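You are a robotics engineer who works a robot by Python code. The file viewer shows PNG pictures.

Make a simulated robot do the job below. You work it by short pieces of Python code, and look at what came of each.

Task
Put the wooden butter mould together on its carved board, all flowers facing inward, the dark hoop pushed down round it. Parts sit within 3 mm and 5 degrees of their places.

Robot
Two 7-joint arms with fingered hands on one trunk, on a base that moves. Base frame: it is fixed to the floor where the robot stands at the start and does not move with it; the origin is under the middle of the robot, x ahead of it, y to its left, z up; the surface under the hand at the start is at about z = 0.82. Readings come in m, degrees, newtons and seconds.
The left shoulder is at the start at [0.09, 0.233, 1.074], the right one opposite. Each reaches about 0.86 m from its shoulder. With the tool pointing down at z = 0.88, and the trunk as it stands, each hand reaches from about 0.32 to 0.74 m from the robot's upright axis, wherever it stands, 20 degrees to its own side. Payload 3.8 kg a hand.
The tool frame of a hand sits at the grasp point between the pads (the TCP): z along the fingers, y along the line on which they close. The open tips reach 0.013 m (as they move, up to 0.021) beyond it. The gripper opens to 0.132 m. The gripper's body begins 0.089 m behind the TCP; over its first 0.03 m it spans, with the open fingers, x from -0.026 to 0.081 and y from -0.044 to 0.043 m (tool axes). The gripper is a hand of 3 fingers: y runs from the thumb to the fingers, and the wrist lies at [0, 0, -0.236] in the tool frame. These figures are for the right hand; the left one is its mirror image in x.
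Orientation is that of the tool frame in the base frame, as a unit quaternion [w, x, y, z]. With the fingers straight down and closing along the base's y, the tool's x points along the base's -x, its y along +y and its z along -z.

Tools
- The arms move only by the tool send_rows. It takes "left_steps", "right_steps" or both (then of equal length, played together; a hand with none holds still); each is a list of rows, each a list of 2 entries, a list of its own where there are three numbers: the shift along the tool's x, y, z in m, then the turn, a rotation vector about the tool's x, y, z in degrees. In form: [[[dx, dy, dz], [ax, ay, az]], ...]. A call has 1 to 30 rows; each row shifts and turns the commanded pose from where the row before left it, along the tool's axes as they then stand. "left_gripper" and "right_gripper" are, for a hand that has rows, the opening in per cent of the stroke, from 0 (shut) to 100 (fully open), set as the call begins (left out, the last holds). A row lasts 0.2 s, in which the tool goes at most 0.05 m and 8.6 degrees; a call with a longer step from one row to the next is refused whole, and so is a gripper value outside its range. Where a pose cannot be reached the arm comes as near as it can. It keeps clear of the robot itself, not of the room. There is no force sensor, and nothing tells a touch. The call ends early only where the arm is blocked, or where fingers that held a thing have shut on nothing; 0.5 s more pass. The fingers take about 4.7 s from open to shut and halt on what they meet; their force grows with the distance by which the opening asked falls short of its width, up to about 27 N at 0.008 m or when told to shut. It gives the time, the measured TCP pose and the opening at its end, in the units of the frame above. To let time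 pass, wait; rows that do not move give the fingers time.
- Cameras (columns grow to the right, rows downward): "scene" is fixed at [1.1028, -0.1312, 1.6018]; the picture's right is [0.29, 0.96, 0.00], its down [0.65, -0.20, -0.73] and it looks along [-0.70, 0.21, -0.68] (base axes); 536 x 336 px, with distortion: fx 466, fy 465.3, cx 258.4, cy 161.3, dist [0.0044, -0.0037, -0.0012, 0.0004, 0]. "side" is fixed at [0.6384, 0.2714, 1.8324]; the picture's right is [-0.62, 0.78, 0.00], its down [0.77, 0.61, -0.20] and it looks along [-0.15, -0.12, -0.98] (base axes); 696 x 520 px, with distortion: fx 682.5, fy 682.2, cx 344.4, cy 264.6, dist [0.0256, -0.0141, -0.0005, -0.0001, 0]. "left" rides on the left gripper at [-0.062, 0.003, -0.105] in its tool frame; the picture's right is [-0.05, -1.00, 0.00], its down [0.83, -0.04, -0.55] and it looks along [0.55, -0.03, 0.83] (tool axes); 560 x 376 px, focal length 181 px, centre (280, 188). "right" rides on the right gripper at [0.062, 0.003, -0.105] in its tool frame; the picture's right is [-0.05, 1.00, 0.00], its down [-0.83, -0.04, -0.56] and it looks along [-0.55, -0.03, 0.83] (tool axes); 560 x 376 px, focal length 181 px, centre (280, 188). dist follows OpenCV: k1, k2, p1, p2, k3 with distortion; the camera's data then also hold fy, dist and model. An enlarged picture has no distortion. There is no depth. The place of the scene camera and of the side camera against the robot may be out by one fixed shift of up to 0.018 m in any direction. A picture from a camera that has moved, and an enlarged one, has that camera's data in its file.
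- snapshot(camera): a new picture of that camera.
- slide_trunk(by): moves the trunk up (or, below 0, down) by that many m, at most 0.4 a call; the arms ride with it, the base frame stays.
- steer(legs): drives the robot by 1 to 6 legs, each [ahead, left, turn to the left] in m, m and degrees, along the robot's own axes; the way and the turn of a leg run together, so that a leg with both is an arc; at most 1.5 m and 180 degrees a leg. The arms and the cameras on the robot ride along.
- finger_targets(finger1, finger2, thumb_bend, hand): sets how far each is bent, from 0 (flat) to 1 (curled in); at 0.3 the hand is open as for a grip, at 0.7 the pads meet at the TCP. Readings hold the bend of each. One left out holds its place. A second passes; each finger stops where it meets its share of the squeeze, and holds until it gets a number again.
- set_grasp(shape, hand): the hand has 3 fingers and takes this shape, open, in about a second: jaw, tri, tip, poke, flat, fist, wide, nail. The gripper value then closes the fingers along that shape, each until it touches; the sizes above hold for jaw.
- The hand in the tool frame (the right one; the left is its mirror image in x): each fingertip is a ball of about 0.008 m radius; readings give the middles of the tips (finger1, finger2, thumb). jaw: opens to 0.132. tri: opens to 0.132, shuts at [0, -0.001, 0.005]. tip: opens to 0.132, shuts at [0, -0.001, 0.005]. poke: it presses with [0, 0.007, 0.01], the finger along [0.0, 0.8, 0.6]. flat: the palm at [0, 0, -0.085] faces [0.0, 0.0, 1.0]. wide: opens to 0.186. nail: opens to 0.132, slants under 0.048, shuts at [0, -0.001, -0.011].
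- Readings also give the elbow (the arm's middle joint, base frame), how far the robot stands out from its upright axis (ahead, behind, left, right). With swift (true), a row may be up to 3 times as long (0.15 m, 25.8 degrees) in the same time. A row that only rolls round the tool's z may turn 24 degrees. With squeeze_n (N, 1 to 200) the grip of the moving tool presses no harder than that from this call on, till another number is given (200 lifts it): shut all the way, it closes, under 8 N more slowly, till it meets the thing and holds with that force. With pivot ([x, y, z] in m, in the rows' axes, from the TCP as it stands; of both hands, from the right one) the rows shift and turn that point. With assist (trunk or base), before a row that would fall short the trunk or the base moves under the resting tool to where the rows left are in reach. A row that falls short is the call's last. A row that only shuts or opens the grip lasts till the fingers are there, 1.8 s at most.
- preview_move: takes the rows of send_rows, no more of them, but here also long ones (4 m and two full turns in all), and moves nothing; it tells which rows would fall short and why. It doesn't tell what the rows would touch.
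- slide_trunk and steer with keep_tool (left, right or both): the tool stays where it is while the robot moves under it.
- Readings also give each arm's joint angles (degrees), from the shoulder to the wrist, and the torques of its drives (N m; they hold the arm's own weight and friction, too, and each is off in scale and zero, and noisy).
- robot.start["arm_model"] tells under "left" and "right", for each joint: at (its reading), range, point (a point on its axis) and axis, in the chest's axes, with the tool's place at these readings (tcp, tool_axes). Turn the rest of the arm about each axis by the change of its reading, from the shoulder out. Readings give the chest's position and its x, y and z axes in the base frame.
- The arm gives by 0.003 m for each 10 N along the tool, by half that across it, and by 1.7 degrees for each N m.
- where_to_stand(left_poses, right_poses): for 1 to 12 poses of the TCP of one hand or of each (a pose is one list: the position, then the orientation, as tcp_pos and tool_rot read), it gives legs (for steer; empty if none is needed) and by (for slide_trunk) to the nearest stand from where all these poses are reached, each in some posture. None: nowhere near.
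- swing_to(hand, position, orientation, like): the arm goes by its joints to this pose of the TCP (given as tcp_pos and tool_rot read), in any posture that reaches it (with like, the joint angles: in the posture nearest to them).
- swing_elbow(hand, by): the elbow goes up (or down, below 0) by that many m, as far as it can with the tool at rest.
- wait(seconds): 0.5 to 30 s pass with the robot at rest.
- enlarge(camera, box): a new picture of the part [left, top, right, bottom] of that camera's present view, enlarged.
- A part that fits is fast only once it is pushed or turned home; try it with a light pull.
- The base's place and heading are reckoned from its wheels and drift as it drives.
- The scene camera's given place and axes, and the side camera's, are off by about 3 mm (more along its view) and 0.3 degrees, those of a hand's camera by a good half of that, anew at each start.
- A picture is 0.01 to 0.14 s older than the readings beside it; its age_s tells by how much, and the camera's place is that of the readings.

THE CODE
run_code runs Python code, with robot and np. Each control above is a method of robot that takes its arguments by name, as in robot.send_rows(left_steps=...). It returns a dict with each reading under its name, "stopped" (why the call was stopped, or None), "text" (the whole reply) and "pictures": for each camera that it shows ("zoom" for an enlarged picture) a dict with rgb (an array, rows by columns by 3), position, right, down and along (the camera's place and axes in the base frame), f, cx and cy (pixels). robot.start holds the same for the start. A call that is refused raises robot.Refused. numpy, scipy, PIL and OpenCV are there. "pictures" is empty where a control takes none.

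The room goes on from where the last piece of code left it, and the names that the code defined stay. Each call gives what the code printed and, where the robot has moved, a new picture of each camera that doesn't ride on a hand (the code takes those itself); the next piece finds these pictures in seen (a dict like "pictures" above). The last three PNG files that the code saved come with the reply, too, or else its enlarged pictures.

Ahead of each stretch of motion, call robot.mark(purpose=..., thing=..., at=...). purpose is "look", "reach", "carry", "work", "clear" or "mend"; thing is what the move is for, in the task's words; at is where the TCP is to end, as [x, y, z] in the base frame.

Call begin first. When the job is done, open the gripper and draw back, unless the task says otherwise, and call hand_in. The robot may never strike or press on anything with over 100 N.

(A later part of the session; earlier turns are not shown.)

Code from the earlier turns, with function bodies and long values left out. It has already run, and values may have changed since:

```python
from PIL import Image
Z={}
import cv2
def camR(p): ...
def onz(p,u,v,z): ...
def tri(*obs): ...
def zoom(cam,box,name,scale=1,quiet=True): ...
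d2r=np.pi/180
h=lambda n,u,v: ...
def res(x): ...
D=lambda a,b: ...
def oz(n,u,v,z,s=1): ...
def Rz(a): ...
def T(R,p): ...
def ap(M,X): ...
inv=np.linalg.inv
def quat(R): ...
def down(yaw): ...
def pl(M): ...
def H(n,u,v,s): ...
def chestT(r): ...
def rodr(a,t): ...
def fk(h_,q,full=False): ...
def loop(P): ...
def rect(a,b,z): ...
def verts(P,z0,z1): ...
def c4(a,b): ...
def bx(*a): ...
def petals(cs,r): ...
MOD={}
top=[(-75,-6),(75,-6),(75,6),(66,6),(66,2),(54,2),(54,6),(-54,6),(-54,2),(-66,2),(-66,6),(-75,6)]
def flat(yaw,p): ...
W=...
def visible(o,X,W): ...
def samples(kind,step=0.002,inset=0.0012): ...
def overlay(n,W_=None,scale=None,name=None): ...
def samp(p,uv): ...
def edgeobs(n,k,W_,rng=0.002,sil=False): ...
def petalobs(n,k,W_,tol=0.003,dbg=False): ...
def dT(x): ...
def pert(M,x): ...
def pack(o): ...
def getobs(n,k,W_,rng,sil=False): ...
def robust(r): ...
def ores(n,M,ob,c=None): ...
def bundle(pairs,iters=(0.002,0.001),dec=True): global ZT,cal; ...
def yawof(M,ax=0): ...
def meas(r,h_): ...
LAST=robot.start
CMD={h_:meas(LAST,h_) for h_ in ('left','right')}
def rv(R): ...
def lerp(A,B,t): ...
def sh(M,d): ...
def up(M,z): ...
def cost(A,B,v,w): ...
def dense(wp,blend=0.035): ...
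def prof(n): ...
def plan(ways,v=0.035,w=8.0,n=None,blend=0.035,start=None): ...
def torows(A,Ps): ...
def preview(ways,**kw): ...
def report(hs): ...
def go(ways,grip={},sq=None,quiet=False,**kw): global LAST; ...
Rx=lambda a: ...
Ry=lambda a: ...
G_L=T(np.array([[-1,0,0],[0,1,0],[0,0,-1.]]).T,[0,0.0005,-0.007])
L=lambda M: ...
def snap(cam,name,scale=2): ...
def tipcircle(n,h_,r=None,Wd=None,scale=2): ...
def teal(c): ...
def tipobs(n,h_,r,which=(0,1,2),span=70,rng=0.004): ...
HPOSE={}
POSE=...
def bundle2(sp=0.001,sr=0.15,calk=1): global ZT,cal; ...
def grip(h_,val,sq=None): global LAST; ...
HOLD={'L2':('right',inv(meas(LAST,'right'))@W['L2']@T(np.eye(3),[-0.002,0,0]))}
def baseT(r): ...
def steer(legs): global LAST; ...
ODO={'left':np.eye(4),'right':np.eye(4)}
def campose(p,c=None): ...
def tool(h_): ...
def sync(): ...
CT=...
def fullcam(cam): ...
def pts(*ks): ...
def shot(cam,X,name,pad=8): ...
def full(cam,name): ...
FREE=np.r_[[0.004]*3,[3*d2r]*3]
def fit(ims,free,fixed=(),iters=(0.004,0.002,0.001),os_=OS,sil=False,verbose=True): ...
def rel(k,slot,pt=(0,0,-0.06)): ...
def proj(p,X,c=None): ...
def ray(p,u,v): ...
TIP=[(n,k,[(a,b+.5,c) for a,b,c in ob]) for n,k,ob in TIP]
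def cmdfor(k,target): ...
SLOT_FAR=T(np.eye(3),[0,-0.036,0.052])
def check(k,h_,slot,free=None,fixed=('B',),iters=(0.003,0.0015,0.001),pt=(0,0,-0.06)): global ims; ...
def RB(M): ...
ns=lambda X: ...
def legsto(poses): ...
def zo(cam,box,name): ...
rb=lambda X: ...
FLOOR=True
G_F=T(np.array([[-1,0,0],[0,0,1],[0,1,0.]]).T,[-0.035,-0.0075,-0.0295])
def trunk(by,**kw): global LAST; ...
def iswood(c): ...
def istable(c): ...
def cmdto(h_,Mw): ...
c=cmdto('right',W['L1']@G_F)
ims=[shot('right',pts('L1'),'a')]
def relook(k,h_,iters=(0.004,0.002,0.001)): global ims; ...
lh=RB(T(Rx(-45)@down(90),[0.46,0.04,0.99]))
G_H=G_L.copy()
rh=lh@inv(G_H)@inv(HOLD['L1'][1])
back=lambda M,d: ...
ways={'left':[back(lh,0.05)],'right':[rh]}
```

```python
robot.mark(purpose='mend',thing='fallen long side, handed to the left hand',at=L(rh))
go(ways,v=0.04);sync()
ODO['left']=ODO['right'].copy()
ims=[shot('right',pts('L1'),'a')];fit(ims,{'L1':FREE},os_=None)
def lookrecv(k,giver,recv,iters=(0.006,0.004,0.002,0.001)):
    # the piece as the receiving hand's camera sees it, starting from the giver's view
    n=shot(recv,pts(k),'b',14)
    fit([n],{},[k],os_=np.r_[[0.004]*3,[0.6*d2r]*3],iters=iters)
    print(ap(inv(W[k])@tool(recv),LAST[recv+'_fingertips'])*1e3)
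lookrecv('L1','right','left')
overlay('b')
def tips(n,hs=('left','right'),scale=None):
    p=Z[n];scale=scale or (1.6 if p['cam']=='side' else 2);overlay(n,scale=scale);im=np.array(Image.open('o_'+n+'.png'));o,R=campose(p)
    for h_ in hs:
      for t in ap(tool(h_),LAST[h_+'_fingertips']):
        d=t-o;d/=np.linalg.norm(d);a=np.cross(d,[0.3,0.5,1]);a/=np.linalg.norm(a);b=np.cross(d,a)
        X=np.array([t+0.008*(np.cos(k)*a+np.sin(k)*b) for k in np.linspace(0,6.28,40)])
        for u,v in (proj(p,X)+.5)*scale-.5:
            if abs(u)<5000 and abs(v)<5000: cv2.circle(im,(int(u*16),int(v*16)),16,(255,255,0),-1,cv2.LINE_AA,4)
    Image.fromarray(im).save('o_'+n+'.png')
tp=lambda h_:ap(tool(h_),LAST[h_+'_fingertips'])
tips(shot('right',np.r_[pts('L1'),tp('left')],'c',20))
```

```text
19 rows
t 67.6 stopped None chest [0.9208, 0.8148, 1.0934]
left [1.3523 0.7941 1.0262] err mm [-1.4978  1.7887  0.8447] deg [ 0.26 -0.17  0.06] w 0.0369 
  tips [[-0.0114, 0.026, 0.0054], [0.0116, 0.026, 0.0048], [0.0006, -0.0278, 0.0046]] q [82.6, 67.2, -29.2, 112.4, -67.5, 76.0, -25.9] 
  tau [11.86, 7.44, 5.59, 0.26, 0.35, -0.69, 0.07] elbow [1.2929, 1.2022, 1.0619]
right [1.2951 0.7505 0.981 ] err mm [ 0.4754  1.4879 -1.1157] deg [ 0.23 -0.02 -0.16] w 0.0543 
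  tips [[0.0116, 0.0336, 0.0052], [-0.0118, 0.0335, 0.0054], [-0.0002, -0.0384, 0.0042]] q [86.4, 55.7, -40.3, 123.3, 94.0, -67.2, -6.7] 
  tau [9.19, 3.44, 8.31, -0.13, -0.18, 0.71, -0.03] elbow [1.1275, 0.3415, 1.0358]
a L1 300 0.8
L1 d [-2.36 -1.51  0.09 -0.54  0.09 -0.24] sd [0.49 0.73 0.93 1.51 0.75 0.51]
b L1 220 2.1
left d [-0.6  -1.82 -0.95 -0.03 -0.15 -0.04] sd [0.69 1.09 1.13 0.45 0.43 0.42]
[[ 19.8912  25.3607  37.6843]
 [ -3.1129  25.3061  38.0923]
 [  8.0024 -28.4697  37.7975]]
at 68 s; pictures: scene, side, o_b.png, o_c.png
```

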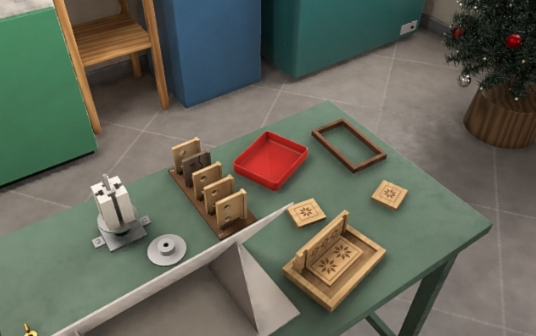

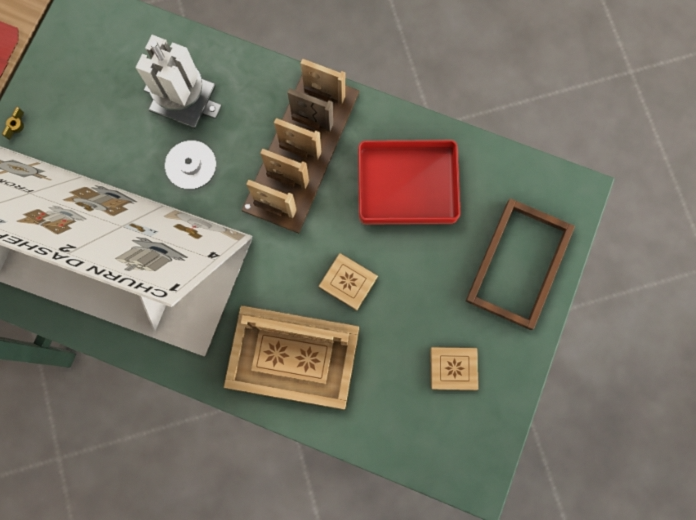

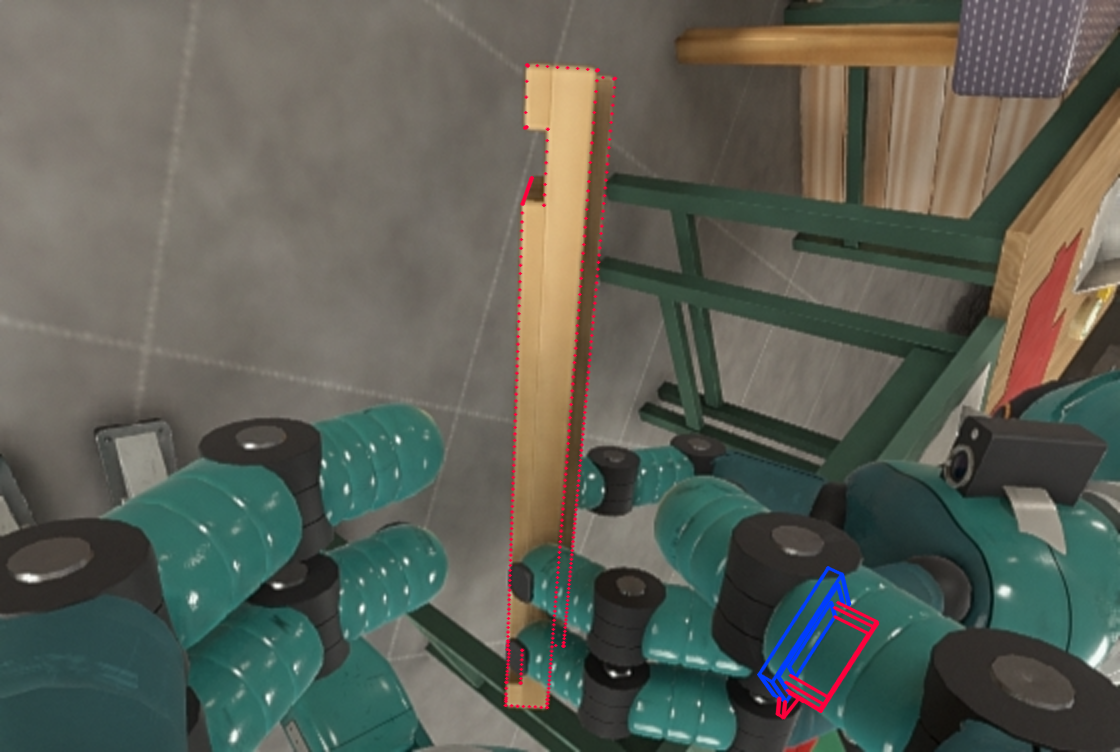

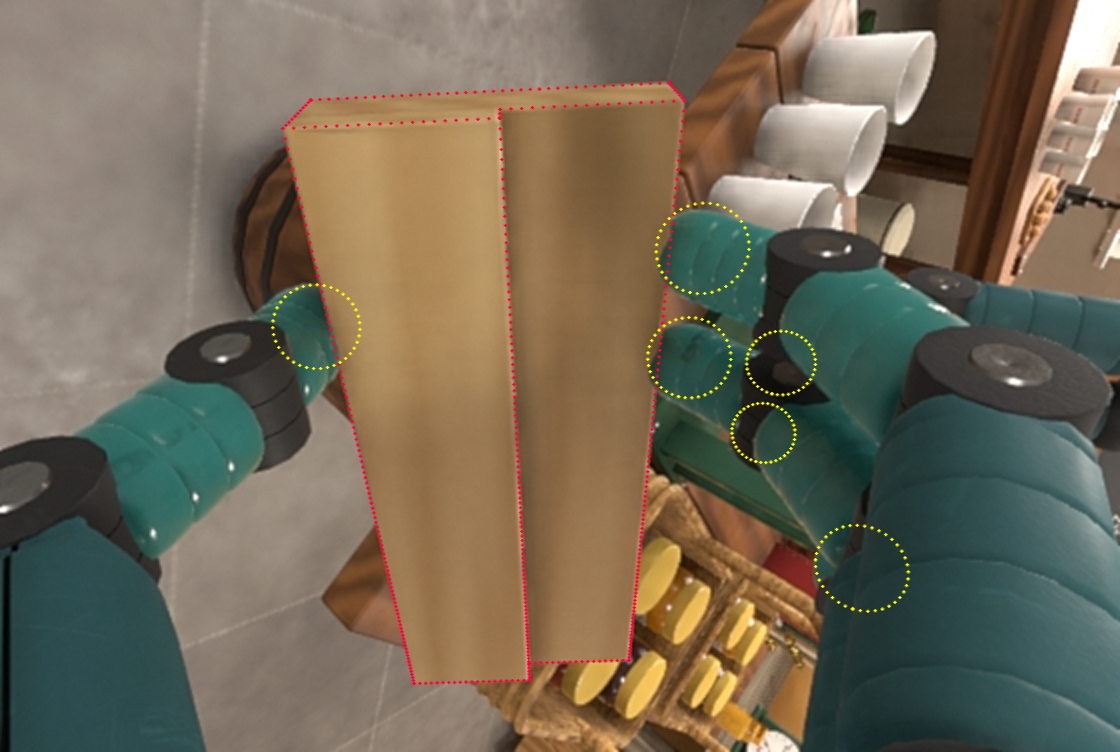

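```python
G_H[:3,3]=[0.009,0.0007,-0.008]
go({'left':[cmdto('left',W['L1']@G_H)]},grip={'left':20},v=0.015)
lookrecv('L1','right','left',(0.003,0.002,0.001))
tl=ap(inv(W['L1'])@tool('left'),LAST['left_fingertips'])
off=(tl[:2,1].mean()+tl[2,1])/2;print('off',off)
if abs(off)<0.002:
    grip('left',0,15)
    lookrecv('L1','right','left',(0.003,0.002,0.001))
overlay('b')
```

```text
6 rows
t 69.1 stopped None chest [0.9209, 0.8148, 1.0934]
left [1.3457 0.7583 0.9885] err mm [-0.2088  0.1528 -0.1968] deg [ 0.34 -0.21 -0.01] w 0.0256 
  tips [[-0.0124, 0.0212, 0.0049], [0.0129, 0.0206, 0.0056], [0.0006, -0.0218, 0.0037]] q [81.5, 62.1, -33.7, 113.6, -74.0, 71.8, -24.3] 
  tau [13.4, 6.81, 5.62, 0.71, 0.23, -0.69, 0.15] elbow [1.3012, 1.1823, 1.0385]
b L1 208 2.0
left d [ 0.01  0.58 -0.1   0.2   0.02  0.21] sd [0.48 0.85 0.83 0.41 0.42 0.42]
[[ 22.8698  22.2557 -14.0917]
 [ -2.428   21.6019 -14.8249]
 [  9.9657 -20.7787 -13.1109]]
off 0.0005750601188624048
t 70.5 stopped None chest [0.9209, 0.8148, 1.0934]
left [1.3457 0.7584 0.9885] err mm [-0.2088  0.2528 -0.1968] deg [ 0.43 -0.37 -0.07] w 0.0083 
  tips [[-0.0124, 0.0115, 0.0053], [0.0114, 0.0109, 0.0048], [-0.0006, -0.0125, 0.0039]] q [81.5, 62.1, -33.7, 113.6, -74.0, 71.8, -24.2] 
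  tau [13.65, 6.48, 5.84, 0.4, 0.3, -0.64, 0.11] elbow [1.3012, 1.1823, 1.0385]
b L1 188 3.5
left d [ 0.1   0.27 -0.58  0.18  0.21  0.31] sd [0.46 0.81 0.79 0.41 0.41 0.42]
[[ 22.8553  13.3148 -14.6088]
 [ -0.9415  12.5534 -14.1803]
 [ 11.2107 -10.7741 -13.4573]]
at 71 s; pictures: scene, side, o_b.png
```

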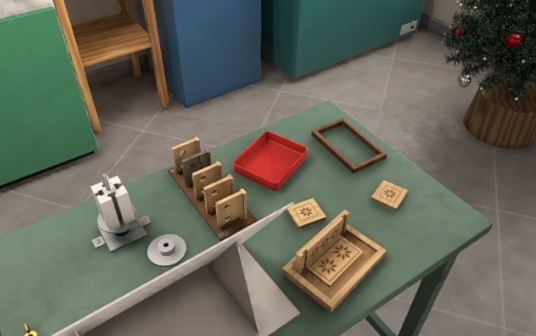

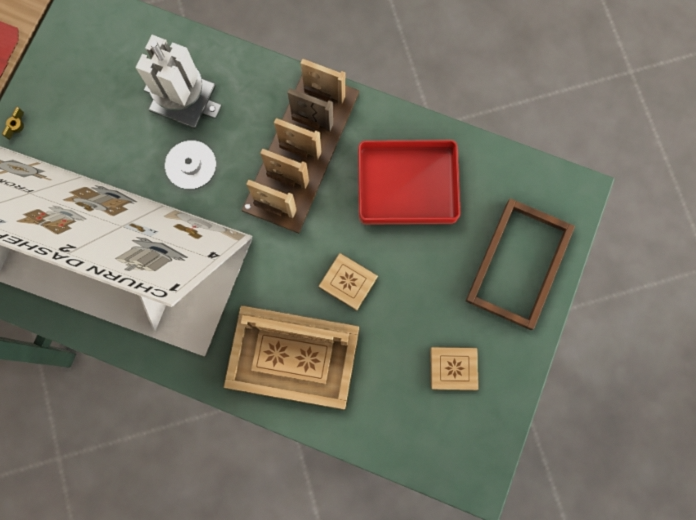

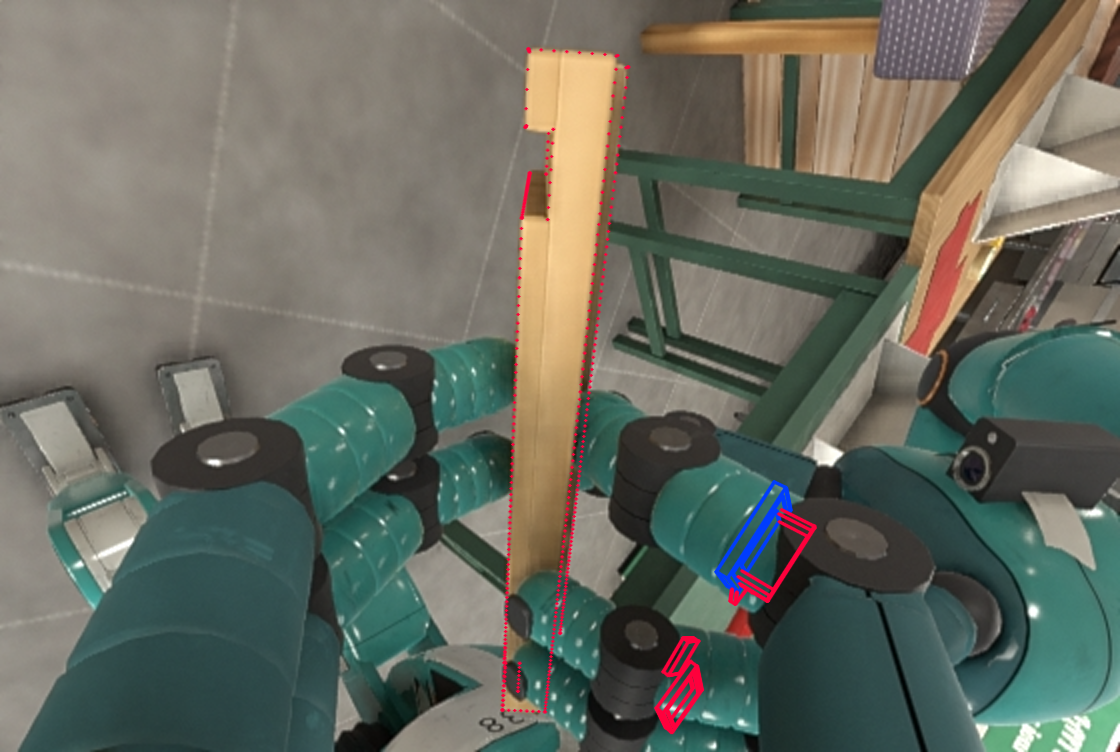

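```python
HOLD['L1']=('left',inv(tool('left'))@W['L1'])
rw=RB(T(down(86),[0.42,-0.17,1.0]));lw=RB(T(down(-13),[0.41,0.17,1.0]))
r1=CMD['right']@T(np.eye(3),[0.008,0,-0.06])
preview({'right':[r1,rw],'left':[lw]})
robot.mark(purpose='clear',thing='first long side, now in the left hand',at=L(rw))
grip('right',60)
go({'right':[r1,rw]},blend=0.02)
robot.mark(purpose='carry',thing='first long side of the butter mould',at=L(W['B']@SLOT_FAR@G_L))
go({'left':[lw]})
relook('L1','left');overlay('a')
```

```text
9 rows: every row is in reach
left fingertips at the last pose, as now bent (base frame): [[1.33, 0.881, 0.995], [1.341, 0.902, 0.995], [1.314, 0.902, 0.996]]
right fingertips at the last pose, as now bent (base frame): [[1.258, 0.6, 0.995], [1.281, 0.593, 0.995], [1.248, 0.528, 0.996]]
t 71.7 stopped None chest [0.9208, 0.8148, 1.0934]
right [1.2951 0.7504 0.9811] err mm [ 0.4754  1.3879 -1.0157] deg [ 0.23 -0.02 -0.16] w 0.0781 
  tips [[0.0113, 0.0479, 0.0051], [-0.0115, 0.0473, 0.0058], [0.0007, -0.0486, 0.0045]] q [86.4, 55.7, -40.3, 123.3, 93.9, -67.2, -6.7] 
  tau [8.81, 3.68, 8.1, -0.27, -0.07, 0.55, -0.08] elbow [1.1275, 0.3415, 1.0358]
10 rows
t 74.2 stopped None chest [0.921, 0.8148, 1.0932]
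right [1.2593 0.5629 0.999 ] err mm [ 0.8733  0.1613 -1.    ] deg [-0.19  0.26  0.05] w 0.0782 
  tips [[0.0113, 0.0479, 0.0051], [-0.0118, 0.0486, 0.0056], [0.0007, -0.0486, 0.0045]] q [109.0, 69.2, -54.9, 117.1, 107.0, -104.1, -10.1] 
  tau [8.77, 2.19, 8.0, -1.19, -0.16, 0.04, -0.11] elbow [1.1015, 0.32, 1.1563]
16 rows
t 77.9 stopped None chest [0.9196, 0.815, 1.0923]
left [1.3251 0.896  1.001 ] err mm [-1.8118  0.08    1.    ] deg [ 0.06 -0.1  -0.1 ] w 0.0079 
  tips [[-0.0124, 0.0115, 0.0053], [0.0114, 0.0109, 0.0048], [-0.0001, -0.0115, 0.0045]] q [110.1, 71.9, -55.7, 120.0, -71.2, 102.8, -116.0] 
  tau [11.74, 3.49, 5.41, -1.76, 0.03, 0.03, 0.16] elbow [1.2969, 1.1846, 1.1645]
a L1 254 4.1
L1 d [ 1.82 -1.82 -0.64  1.59 -0.92 -0.01] sd [0.5  0.9  1.61 1.24 0.78 0.25]
[[ 22.456   10.8293 -13.3197]
 [ -1.3426  10.075  -13.652 ]
 [ 10.287  -12.2531 -13.0983]] [-89.6093   1.2734   1.8539]
at 78 s; pictures: scene, side, o_a.png
```

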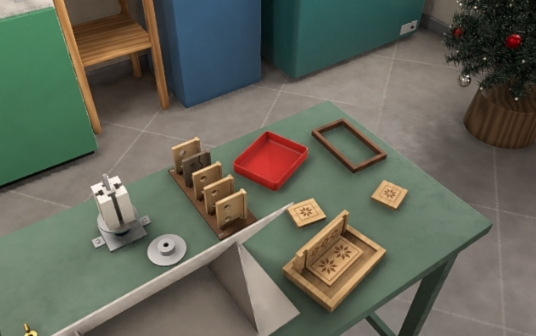

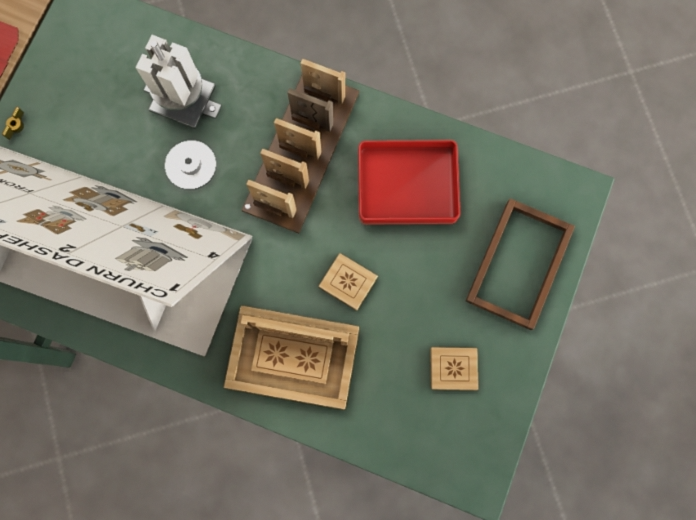

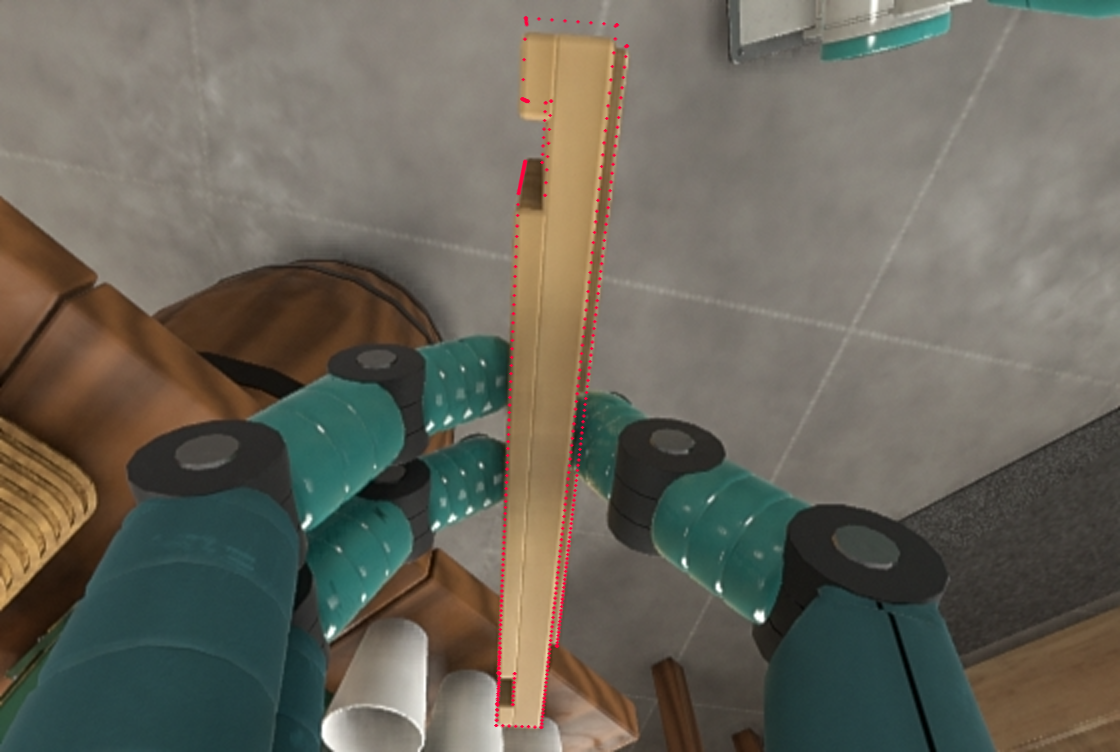

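```python
FLOOR=False
ODO['right']=sh(ODO['right'],Rz(16.7)@[0.018,0,0]);ODO['left']=ODO['right'].copy()
lg=legsto([(1.125,0.44,-92),(1.085,0.35,-155)]);print(np.array(lg))
steer(lg);sync()
for h_ in CMD: CMD[h_]=meas(LAST,h_)
overlay(full('right','r8'));tips(shot('side',np.r_[pts('L1'),tp('left'),tp('right')],'s8',30));overlay(full('left','l8'));overlay('r8')
```

```text
[[  0.1023  -0.0313 -62.14  ]
 [  0.1022   0.0172 -63.    ]]
[0.9184, 0.637, -138.2] [0.469, 0.28, 0.515, 0.506]
t 83.8 stopped None chest [0.8926, 0.6158, 1.0919]
left [0.7283 0.237  1.0016] err mm [2.2346 0.0092 1.6   ] deg [-0.12 -0.2   0.12] w 0.0079 
  tips [[-0.0124, 0.0115, 0.0053], [0.0114, 0.0109, 0.0048], [-0.0001, -0.0115, 0.0045]] q [110.0, 71.8, -55.7, 120.0, -71.2, 102.8, -115.8] 
  tau [11.84, 4.47, 5.34, -1.21, -0.01, -0.09, 0.09] elbow [0.9781, 0.095, 1.1629]
right [0.4919 0.4822 0.9996] err mm [-0.0896 -1.5873 -0.4   ] deg [0.22 0.07 0.12] w 0.0782 
  tips [[0.0113, 0.0479, 0.0051], [-0.0118, 0.0486, 0.0056], [0.0007, -0.0486, 0.0045]] q [109.1, 69.3, -54.8, 117.1, 107.1, -104.2, -10.0] 
  tau [8.81, 2.49, 7.38, -1.59, -0.15, 0.07, -0.05] elbow [0.3829, 0.7508, 1.1544]
at 84 s; pictures: scene, side, l8.png, o_l8.png, o_r8.png
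```

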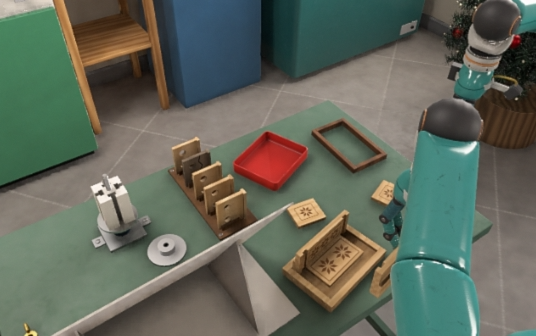

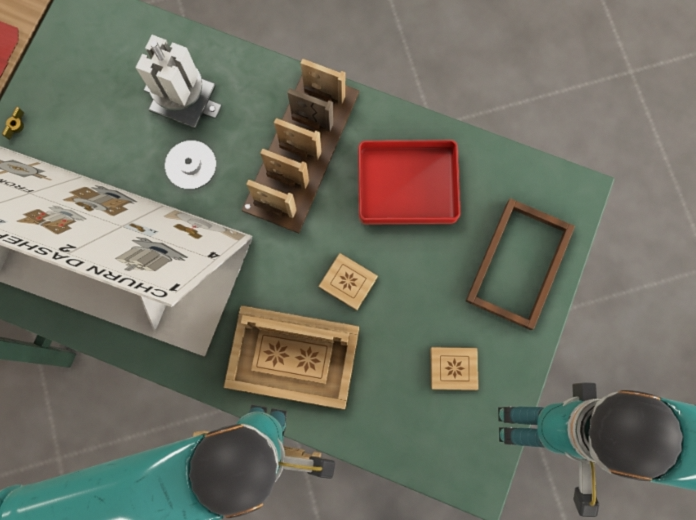

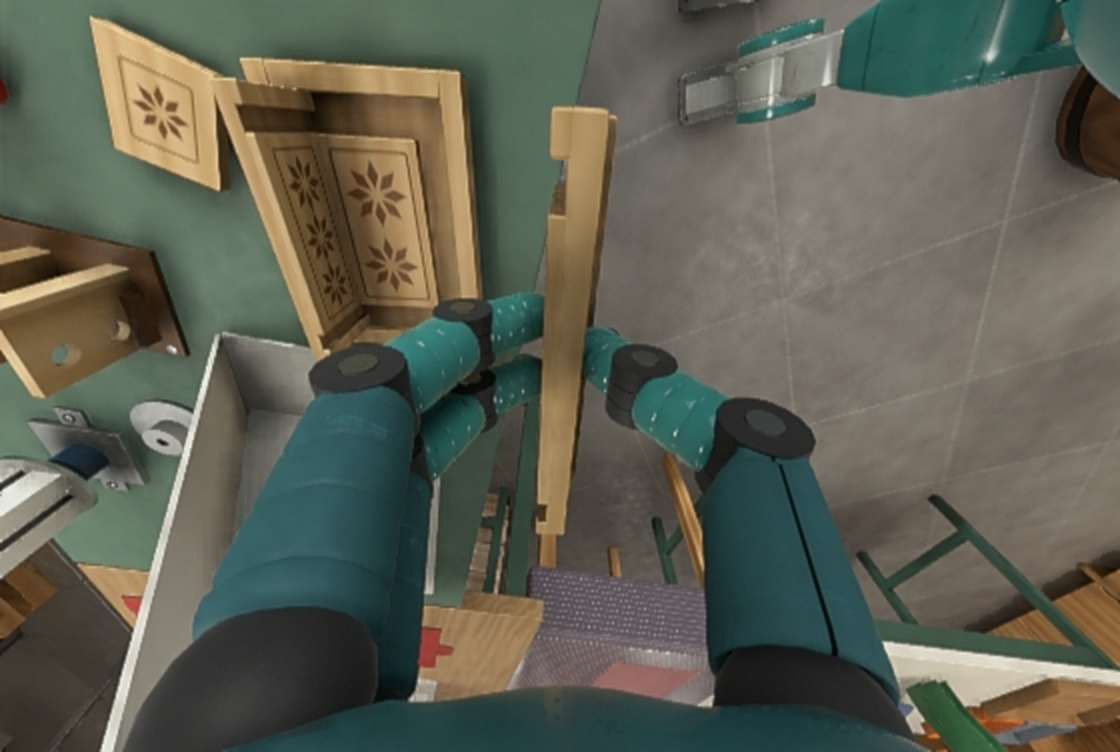

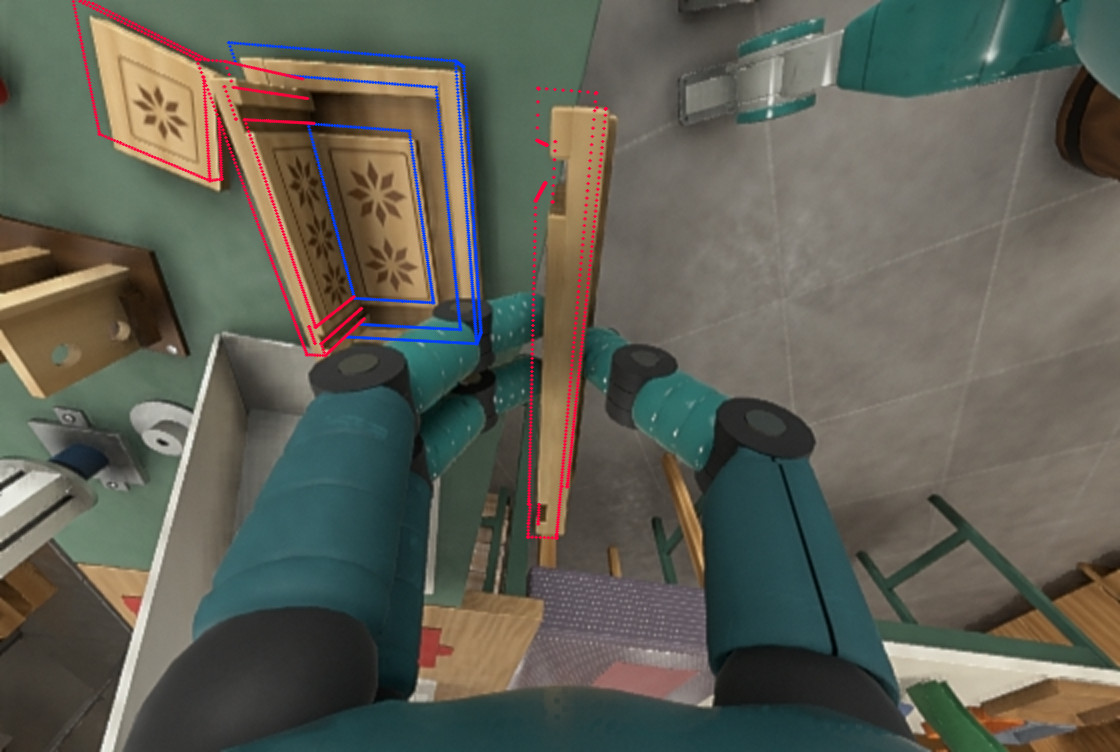

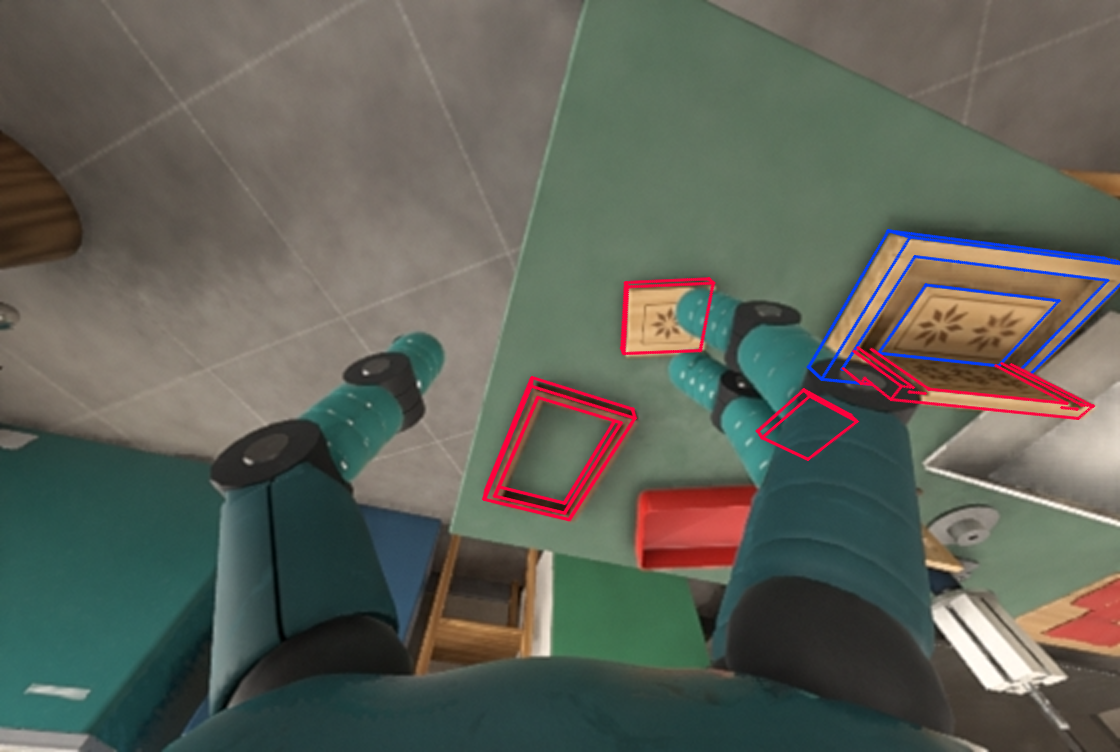

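```python
for h_ in CMD:
  for i in range(2):
    r=robot.snapshot(camera=h_);p=r['pictures'][h_]
    if i==0 and h_=='left': print(r.keys())
    M=T(camR(p),p['position'])@inv(CT[h_]);m=meas(LAST,h_)
    print(h_,(M[:3,3]-m[:3,3])*1e3,rv(M[:3,:3]@m[:3,:3].T),r.get(h_+'_tcp_pos'),LAST[h_+'_tcp_pos'])
print(CT)
```

```text
dict_keys(['stopped', 'text', 'taken', 'pictures'])
left [ 1.7723 -1.0697 -0.8975] [ 0.0953 -0.135   0.0179] None [0.7283, 0.237, 1.0016]
left [ 1.7723 -1.0697 -0.8975] [ 0.0953 -0.135   0.0179] None [0.7283, 0.237, 1.0016]
right [ 1.4648  0.3863 -0.9969] [ 0.1106 -0.0704 -0.0942] None [0.4919, 0.4822, 0.9996]
right [ 1.4648  0.3863 -0.9969] [ 0.1106 -0.0704 -0.0942] None [0.4919, 0.4822, 0.9996]
{'left': array([[-0.0536,  0.831 ,  0.5537, -0.0618],
       [-0.9986, -0.0462, -0.0273,  0.0026],
       [ 0.0029, -0.5544,  0.8323, -0.1042],
       [ 0.    ,  0.    ,  0.    ,  1.    ]]), 'right': array([[-0.051 , -0.8297, -0.5559,  0.0618],
       [ 0.9987, -0.0432, -0.0272,  0.0033],
       [-0.0014, -0.5566,  0.8308, -0.1054],
       [ 0.    ,  0.    ,  0.    ,  1.    ]])}
at 84 s; pictures: none, as the robot has not moved
```

```python
def mkCT(s):
    r=np.array([-0.052,0.9986*s,0]);a=np.array([-0.555*s,-0.0275,0.8315]);a/=np.linalg.norm(a);r-=a*(r@a);r/=np.linalg.norm(r)
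    return T(np.array([r,np.cross(a,r),a]).T,[0.062*s,0.003,-0.105])
CT={'left':mkCT(-1),'right':mkCT(1)}
POSE['l2']=meas({'left_tool_rot':[-0.001,0.767,-0.642,0.0],'left_tcp_pos':[0.5824,0.3971,0.9127]},'left')
for k in POSE:
    nn=[n for n in HPOSE if HPOSE[n]==k];p=Z[nn[0]];h_=p['cam']
    POSE[k]=lerp(POSE[k],T(camR(p),p['position'])@inv(CT[h_]),0.5);M=POSE[k]@CT[h_]
    for n in nn: Z[n]['position']=M[:3,3];Z[n]['_R']=M[:3,:3]
def ideal(t): return np.array([0.012*np.round(t[0]/0.012),(0.0264 if t[1]>0 else -0.0276),0.005 if t[1]>0 else 0.0042])
TIP=[(n,k,[(ideal(a),b,c) for a,b,c in ob]) for n,k,ob in TIP]
keep=dict(W);W['L1']=T(Rz(99.88),[0.5826,0.3968,0.8807]);W['L2']=T(Rz(-66.44),[0.5313,-0.2699,0.8807]);W['B']=T(Rz(118.42),[0.6365,0.1862,0.8407]);B0=W['B'].copy()
bundle2(sp=0.0007,sr=0.1);dB=W['B']@inv(B0)
for k in('L1','L2','B'): W[k]=dB@keep[k]
def tool(h_): return ODO[h_]@CMD[h_]
def fullcam(cam):
    if cam in ODO:
        M=CMD[cam]@CT[cam];return dict(cam=cam,position=M[:3,3],_R=M[:3,:3],f=181.,cx=280.,cy=188.,odo=ODO[cam]),(560,376)
    p=robot.start['pictures'][cam];p['cam']=cam;return p,p['rgb'].shape[1::-1]
def tie(n):
    if n and Z[n]['cam'] in ODO:
        M=CMD[Z[n]['cam']]@CT[Z[n]['cam']];Z[n]['position']=M[:3,3];Z[n]['_R']=M[:3,:3]
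    return n
_shot,_full=shot,full
def shot(*a,**k): return tie(_shot(*a,**k))
def full(*a): return tie(_full(*a))
def cmdto(h_,Mw): return inv(ODO[h_])@Mw
def cmdfor(k,target): return cmdto(HOLD[k][0],target@inv(HOLD[k][1]))
ims=[shot('right',pts('HP','EA'),'a',15),shot('right',pts('B','L2'),'b',15)]
fit(ims,{},['HP','EA','B','L2'],iters=(0.008,0.005,0.003,0.0015))
ODO['left']=ODO['right'].copy();HOLD['L1']=('left',inv(T(G_L[:3,:3],[0.011,0.0005,-0.008])));sync()
ims=[shot('left',pts('B','L2','EB'),'c',15)]
fit(ims,{},['EB','B','L2'],iters=(0.008,0.005,0.003,0.0015));sync()
print(ODO)
FLOOR=True;relook('L1','left');FLOOR=False
overlay('a');overlay('c');overlay('b')
```

```text
s_board B 831 4.2; s_b1 B 357 5.1; s_b2 B 433 4.1; c_b1 B 449 1.3; c_b2 B 471 4.4; l_eB B 166 3.6; s_eA EA 221 8.6; c_long1 EA 201 8.5; l_eA EA 220 9.0; r_eA EA 213 6.2; s_eB EB 220 20.4; c_eB EB 198 6.2; l_eB EB 220 3.9; r_eA EB 100 3.9; s_L1 L1 469 10.9; c_L1 L1 415 8.3; l_eA L1 152 2.1; r_eA L1 381 18.0; s_L2 L2 497 8.7; c_long2 L2 475 9.5; s_hoop HP 675 7.1; c_hoop HP 741 5.5; l_hp HP 548 2.3; r_L2 L2 300 3.2; l2_eA EA 136 12.0; l2_B B 856 6.5; l2_hp HP 352 7.1; l3e EA 149 6.3; l3e EB 104 2.2; l3f EB 103 2.4; l3f B 497 2.5; l3b HP 215 1.9; r3a L2 155 2.8; r3b L2 185 1.9; r3b tips 2.9; l3b tips 7.6; c3l tips 4.7; 
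ZT 0.8197581650952924 rtip 0.0001126611486734062 cost 125.82543341211543
[0.0032 0.0141 0.0022] 
 [[-0.0002 -0.0014  0.0003  0.0005  0.0003 -0.0028]
 [ 0.0022  0.0004 -0.0014  0.      0.002   0.0017]
 [ 0.0001 -0.001   0.0032 -0.0007  0.0001  0.0007]
 [-0.0001 -0.0002  0.0004 -0.0019 -0.0004  0.0002]]
B [0.6365 0.1867 0.8398] 118.39
EA [0.5025 0.3804 0.8248] 127.74
EB [0.4982 0.1789 0.8248] 97.01
HP [0.3148 0.3644 0.8338] 14.11
L1 [0.5827 0.3972 0.8798] 99.86
L2 [ 0.5311 -0.2693  0.8798] -66.46
l0 [-0.0363  0.7901  0.4747] [-0.0357  0.0235 -0.0426]
l2 [-0.0996 -0.1781 -0.4948] [ 0.0431 -0.0299 -0.0233]
l3 [0.4185 0.9396 0.002 ] [0.0322 0.0773 0.0453]
r0 [-1.1673 -0.322   0.0815] [-0.0287 -0.0493 -0.028 ]
r3 [ 0.86   -1.3359 -0.0807] [-0.0174 -0.0295  0.0064]
a HP 700 4.9; a EA 141 5.6; b B 619 4.7; b L2 235 14.6
right d [ 2.68  4.34  0.21  0.08 -0.25 -0.62] sd [0.39 0.25 0.56 0.1  0.09 0.04]
c EB 168 4.4; c B 477 4.9; c L2 340 8.7
left d [-0.49  0.06 -0.97 -0.28  0.33  0.15] sd [0.19 0.48 0.51 0.14 0.08 0.06]
{'left': array([[ 1.    ,  0.0057,  0.0005,  0.0116],
       [-0.0057,  1.    ,  0.0014,  0.0112],
       [-0.0005, -0.0014,  1.    , -0.0005],
       [ 0.    ,  0.    ,  0.    ,  1.    ]]), 'right': array([[ 1.    ,  0.0084, -0.0052,  0.0172],
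       [-0.0084,  1.    , -0.0035,  0.018 ],
       [ 0.0052,  0.0035,  1.    , -0.0048],
       [ 0.    ,  0.    ,  0.    ,  1.    ]])}
a L1 235 1.5
L1 d [-0.35  0.88  0.23  0.48 -0.93 -0.43] sd [0.43 0.73 1.57 1.15 0.84 0.23]
[[ 22.3764  12.5268 -13.2941]
 [ -1.4185  11.7373 -12.8168]
 [ 10.2511 -10.5766 -12.9214]] [-88.9502  -0.3219   0.3594]
at 84 s; pictures: o_a.png, o_c.png, o_b.png
```

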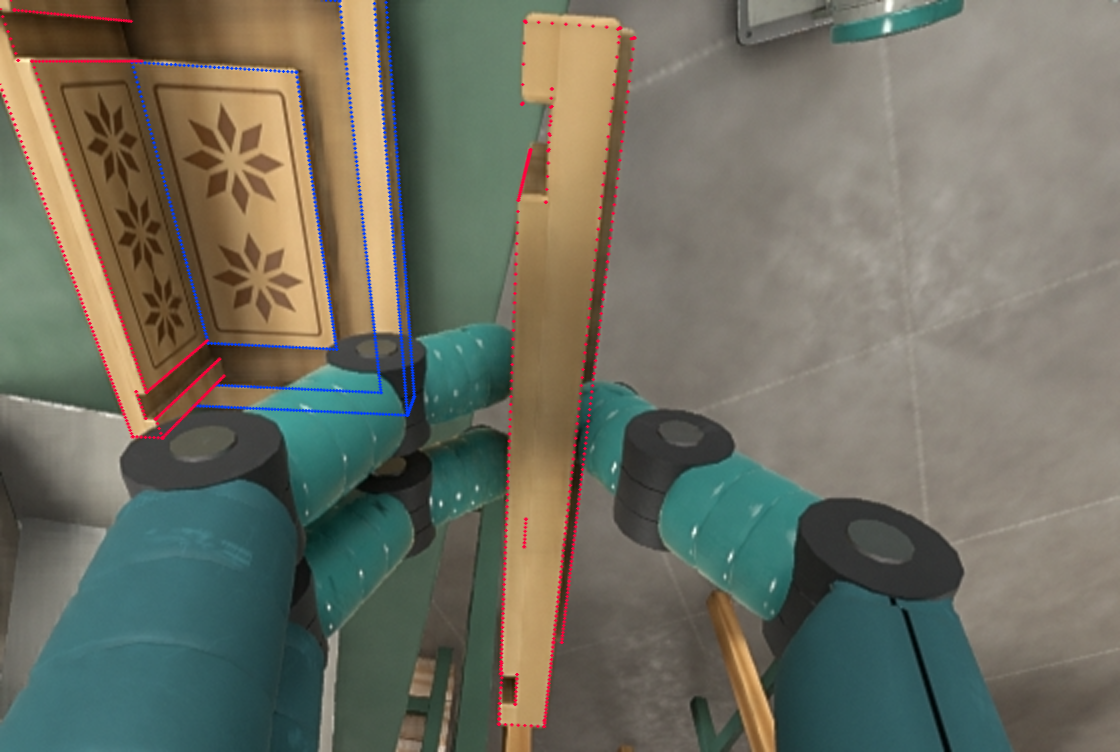

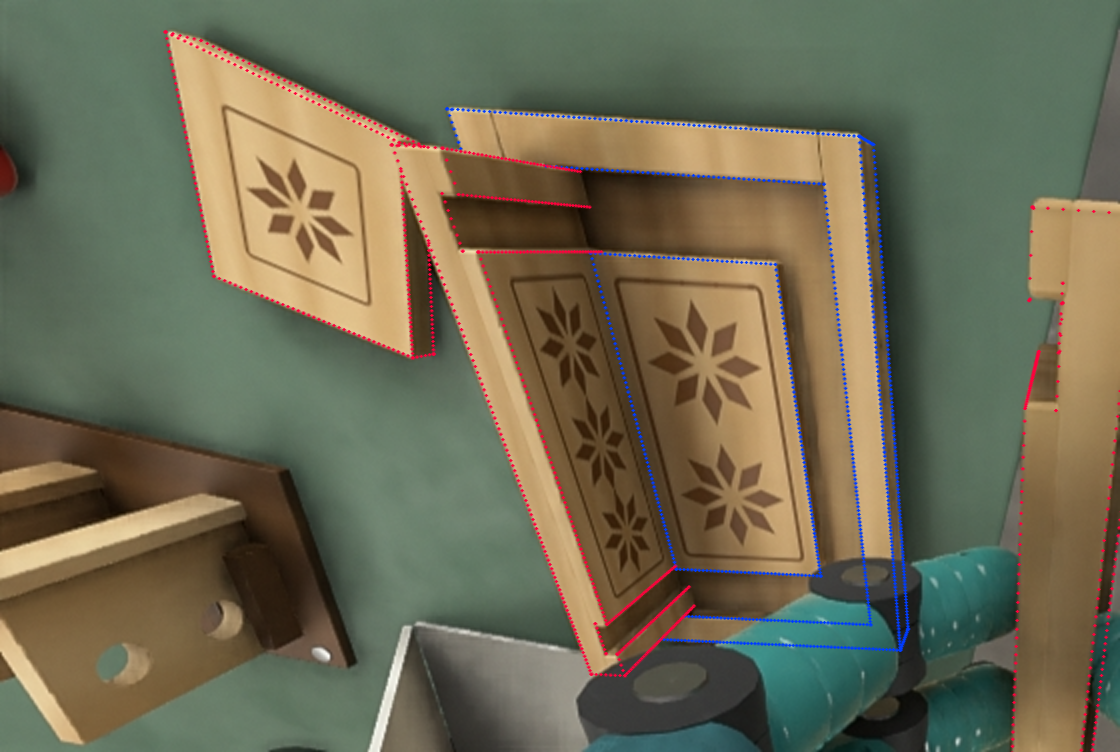

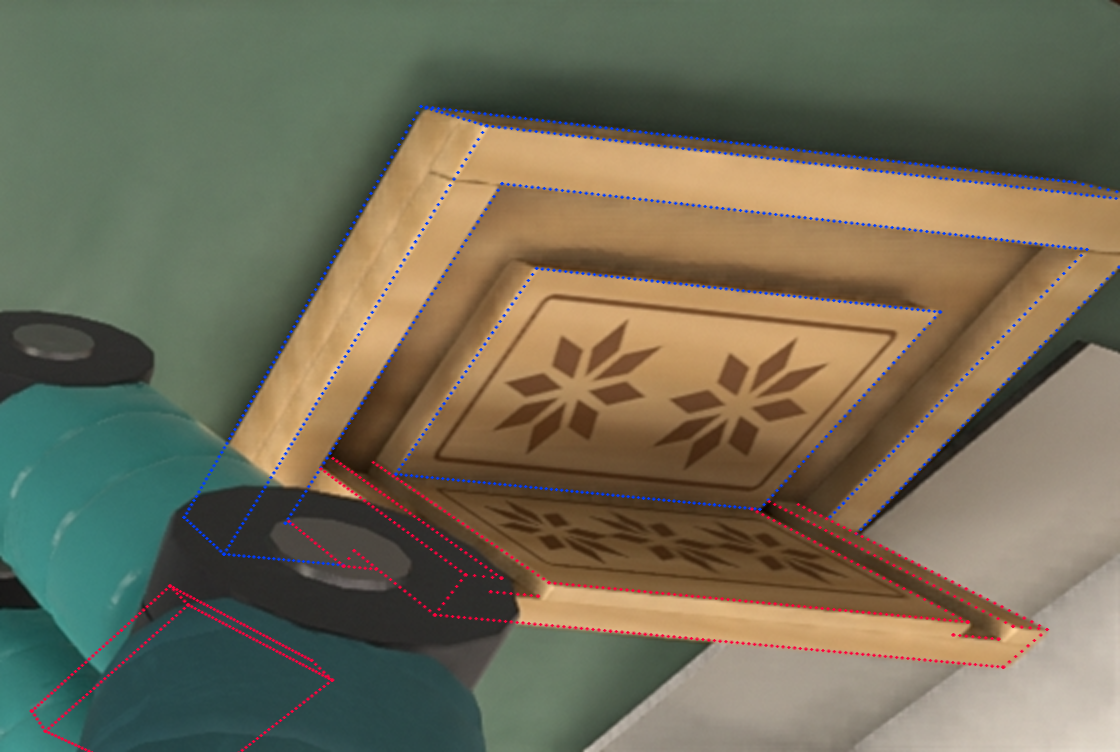

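```python
def onx(n,h_,u,v,x,s=2):
    o,d=ray(Z[n],(u+.5)/s-.5,(v+.5)/s-.5);Mi=inv(tool(h_));o=ap(Mi,o);d=Mi[:3,:3]@d;return (o+d*(x-o[0])/d[0])*1e3
for u,v,x in [(377,350,-.0215),(328,353,-.0215),(203,443,-.023),(122,455,-.023),(680,433,-.010),(735,445,-.010),(880,535,-.012),(962,555,-.012)]: print(onx('a','left',u,v,x))
W['L1']=W['L1']@T(np.eye(3),[0.0007,0,0]);HOLD['L1']=('left',inv(tool('left'))@W['L1'])
tg=W['B']@SLOT_FAR
c=cmdfor('L1',up(tg,0.014));ways={'left':[up(c,0.05),c]};preview(ways)
```

```text
[-21.5     26.4682 -12.5896]
[-21.5     33.5937 -14.5972]
[-23.      39.0231 -43.8417]
[-23.      46.3213 -46.9055]
[-10.     -23.6293 -14.7338]
[-10.     -32.1417 -17.8371]
[-12.     -44.0873 -41.9986]
[-12.     -52.9997 -45.2975]
4 rows: every row is in reach
left fingertips at the last pose, as now bent (base frame): [[0.633, 0.207, 0.892], [0.645, 0.186, 0.892], [0.659, 0.207, 0.892]]
at 84 s; pictures: scene, side
```

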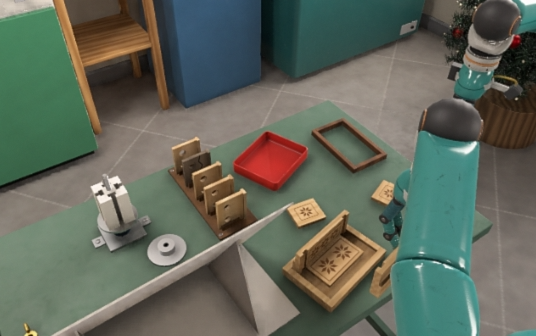

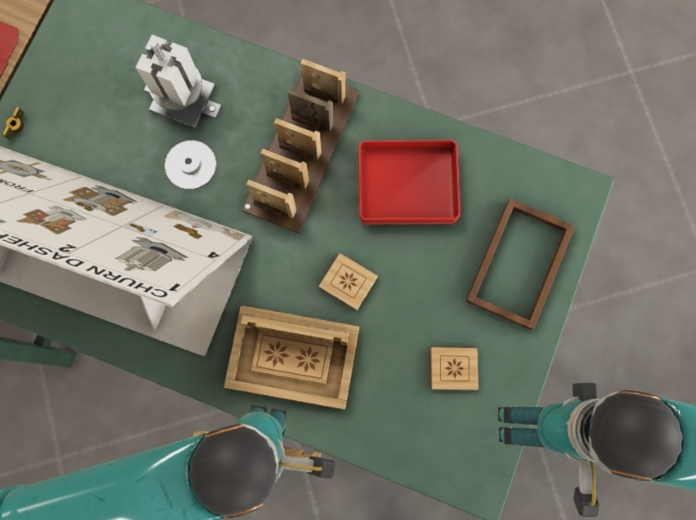

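```python
robot.mark(purpose='carry',thing='first long side of the butter mould',at=L(cmdfor('L1',tg)))
go(ways,v=0.03);sync()
OS2=np.r_[0.002,0.002,0.0015,0.15*d2r,0.15*d2r,0.3*d2r]
def check(k,h_,slot,free=None,fixed=('B',),iters=(0.003,0.0015,0.001),pt=(0,0,-0.06),other=True):
    global ims
    o_='left' if h_=='right' else 'right'
    ims=[shot('scene',pts(k,'B','L2'),'a',4),shot('side',pts(k,'B'),'b',4),shot(h_,pts(k),'c'),shot(h_,pts('B','L2'),'d')]+([shot(o_,pts(k,'B'),'e')] if other else [])
    fit(ims,free or {k:FREE},list(fixed),iters=iters,os_=OS2);rel(k,slot,pt)
    overlay('a');overlay('b');overlay('c')
check('L1','left',SLOT_FAR,fixed=('B','L2'));overlay('e')
```

```text
7 rows
t 85.7 stopped None chest [0.8921, 0.6157, 1.0919]
left [0.6501 0.2023 0.8955] err mm [-0.0701  0.2461 -2.3362] deg [0.01 0.   0.19] w 0.0079 
  tips [[-0.0124, 0.0115, 0.0053], [0.0114, 0.0109, 0.0048], [-0.0001, -0.0115, 0.0045]] q [101.0, 61.2, -62.7, 106.9, -88.5, 94.8, -123.9] 
  tau [14.8, 5.12, 5.91, -0.2, 0.1, 0.09, 0.06] elbow [0.9309, 0.0966, 1.1034]
a L1 142 2.8; a B 330 3.6; a L2 242 2.2; b L1 50 1.0; b B 447 4.7; b L2 368 1.3; c L1 172 0.8; c B 181 3.9; c L2 138 6.1; d L1 139 1.2; d B 251 4.9; d L2 160 6.3; e L1 177 2.1; e B 386 8.5; e L2 166 13.0
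L1 d [ 0.22 -2.64 -1.22  0.47  0.21 -0.16] sd [0.26 0.45 0.62 0.5  0.41 0.17]
left d [-0.73 -0.68 -1.49 -0.14 -0.18 -0.28] sd [0.11 0.17 0.19 0.12 0.11 0.1 ]
right d [-0.4   0.95 -0.43 -0.06 -0.13 -0.11] sd [0.57 0.61 0.74 0.1  0.1  0.09]
L1 vs place (board axes): origin [-2.43  1.07 12.78] foot [-1.88  1.03 12.78] rot [-0.04 -0.52 -0.16]
at 86 s; pictures: scene, side, o_b.png, o_c.png, o_e.png
```

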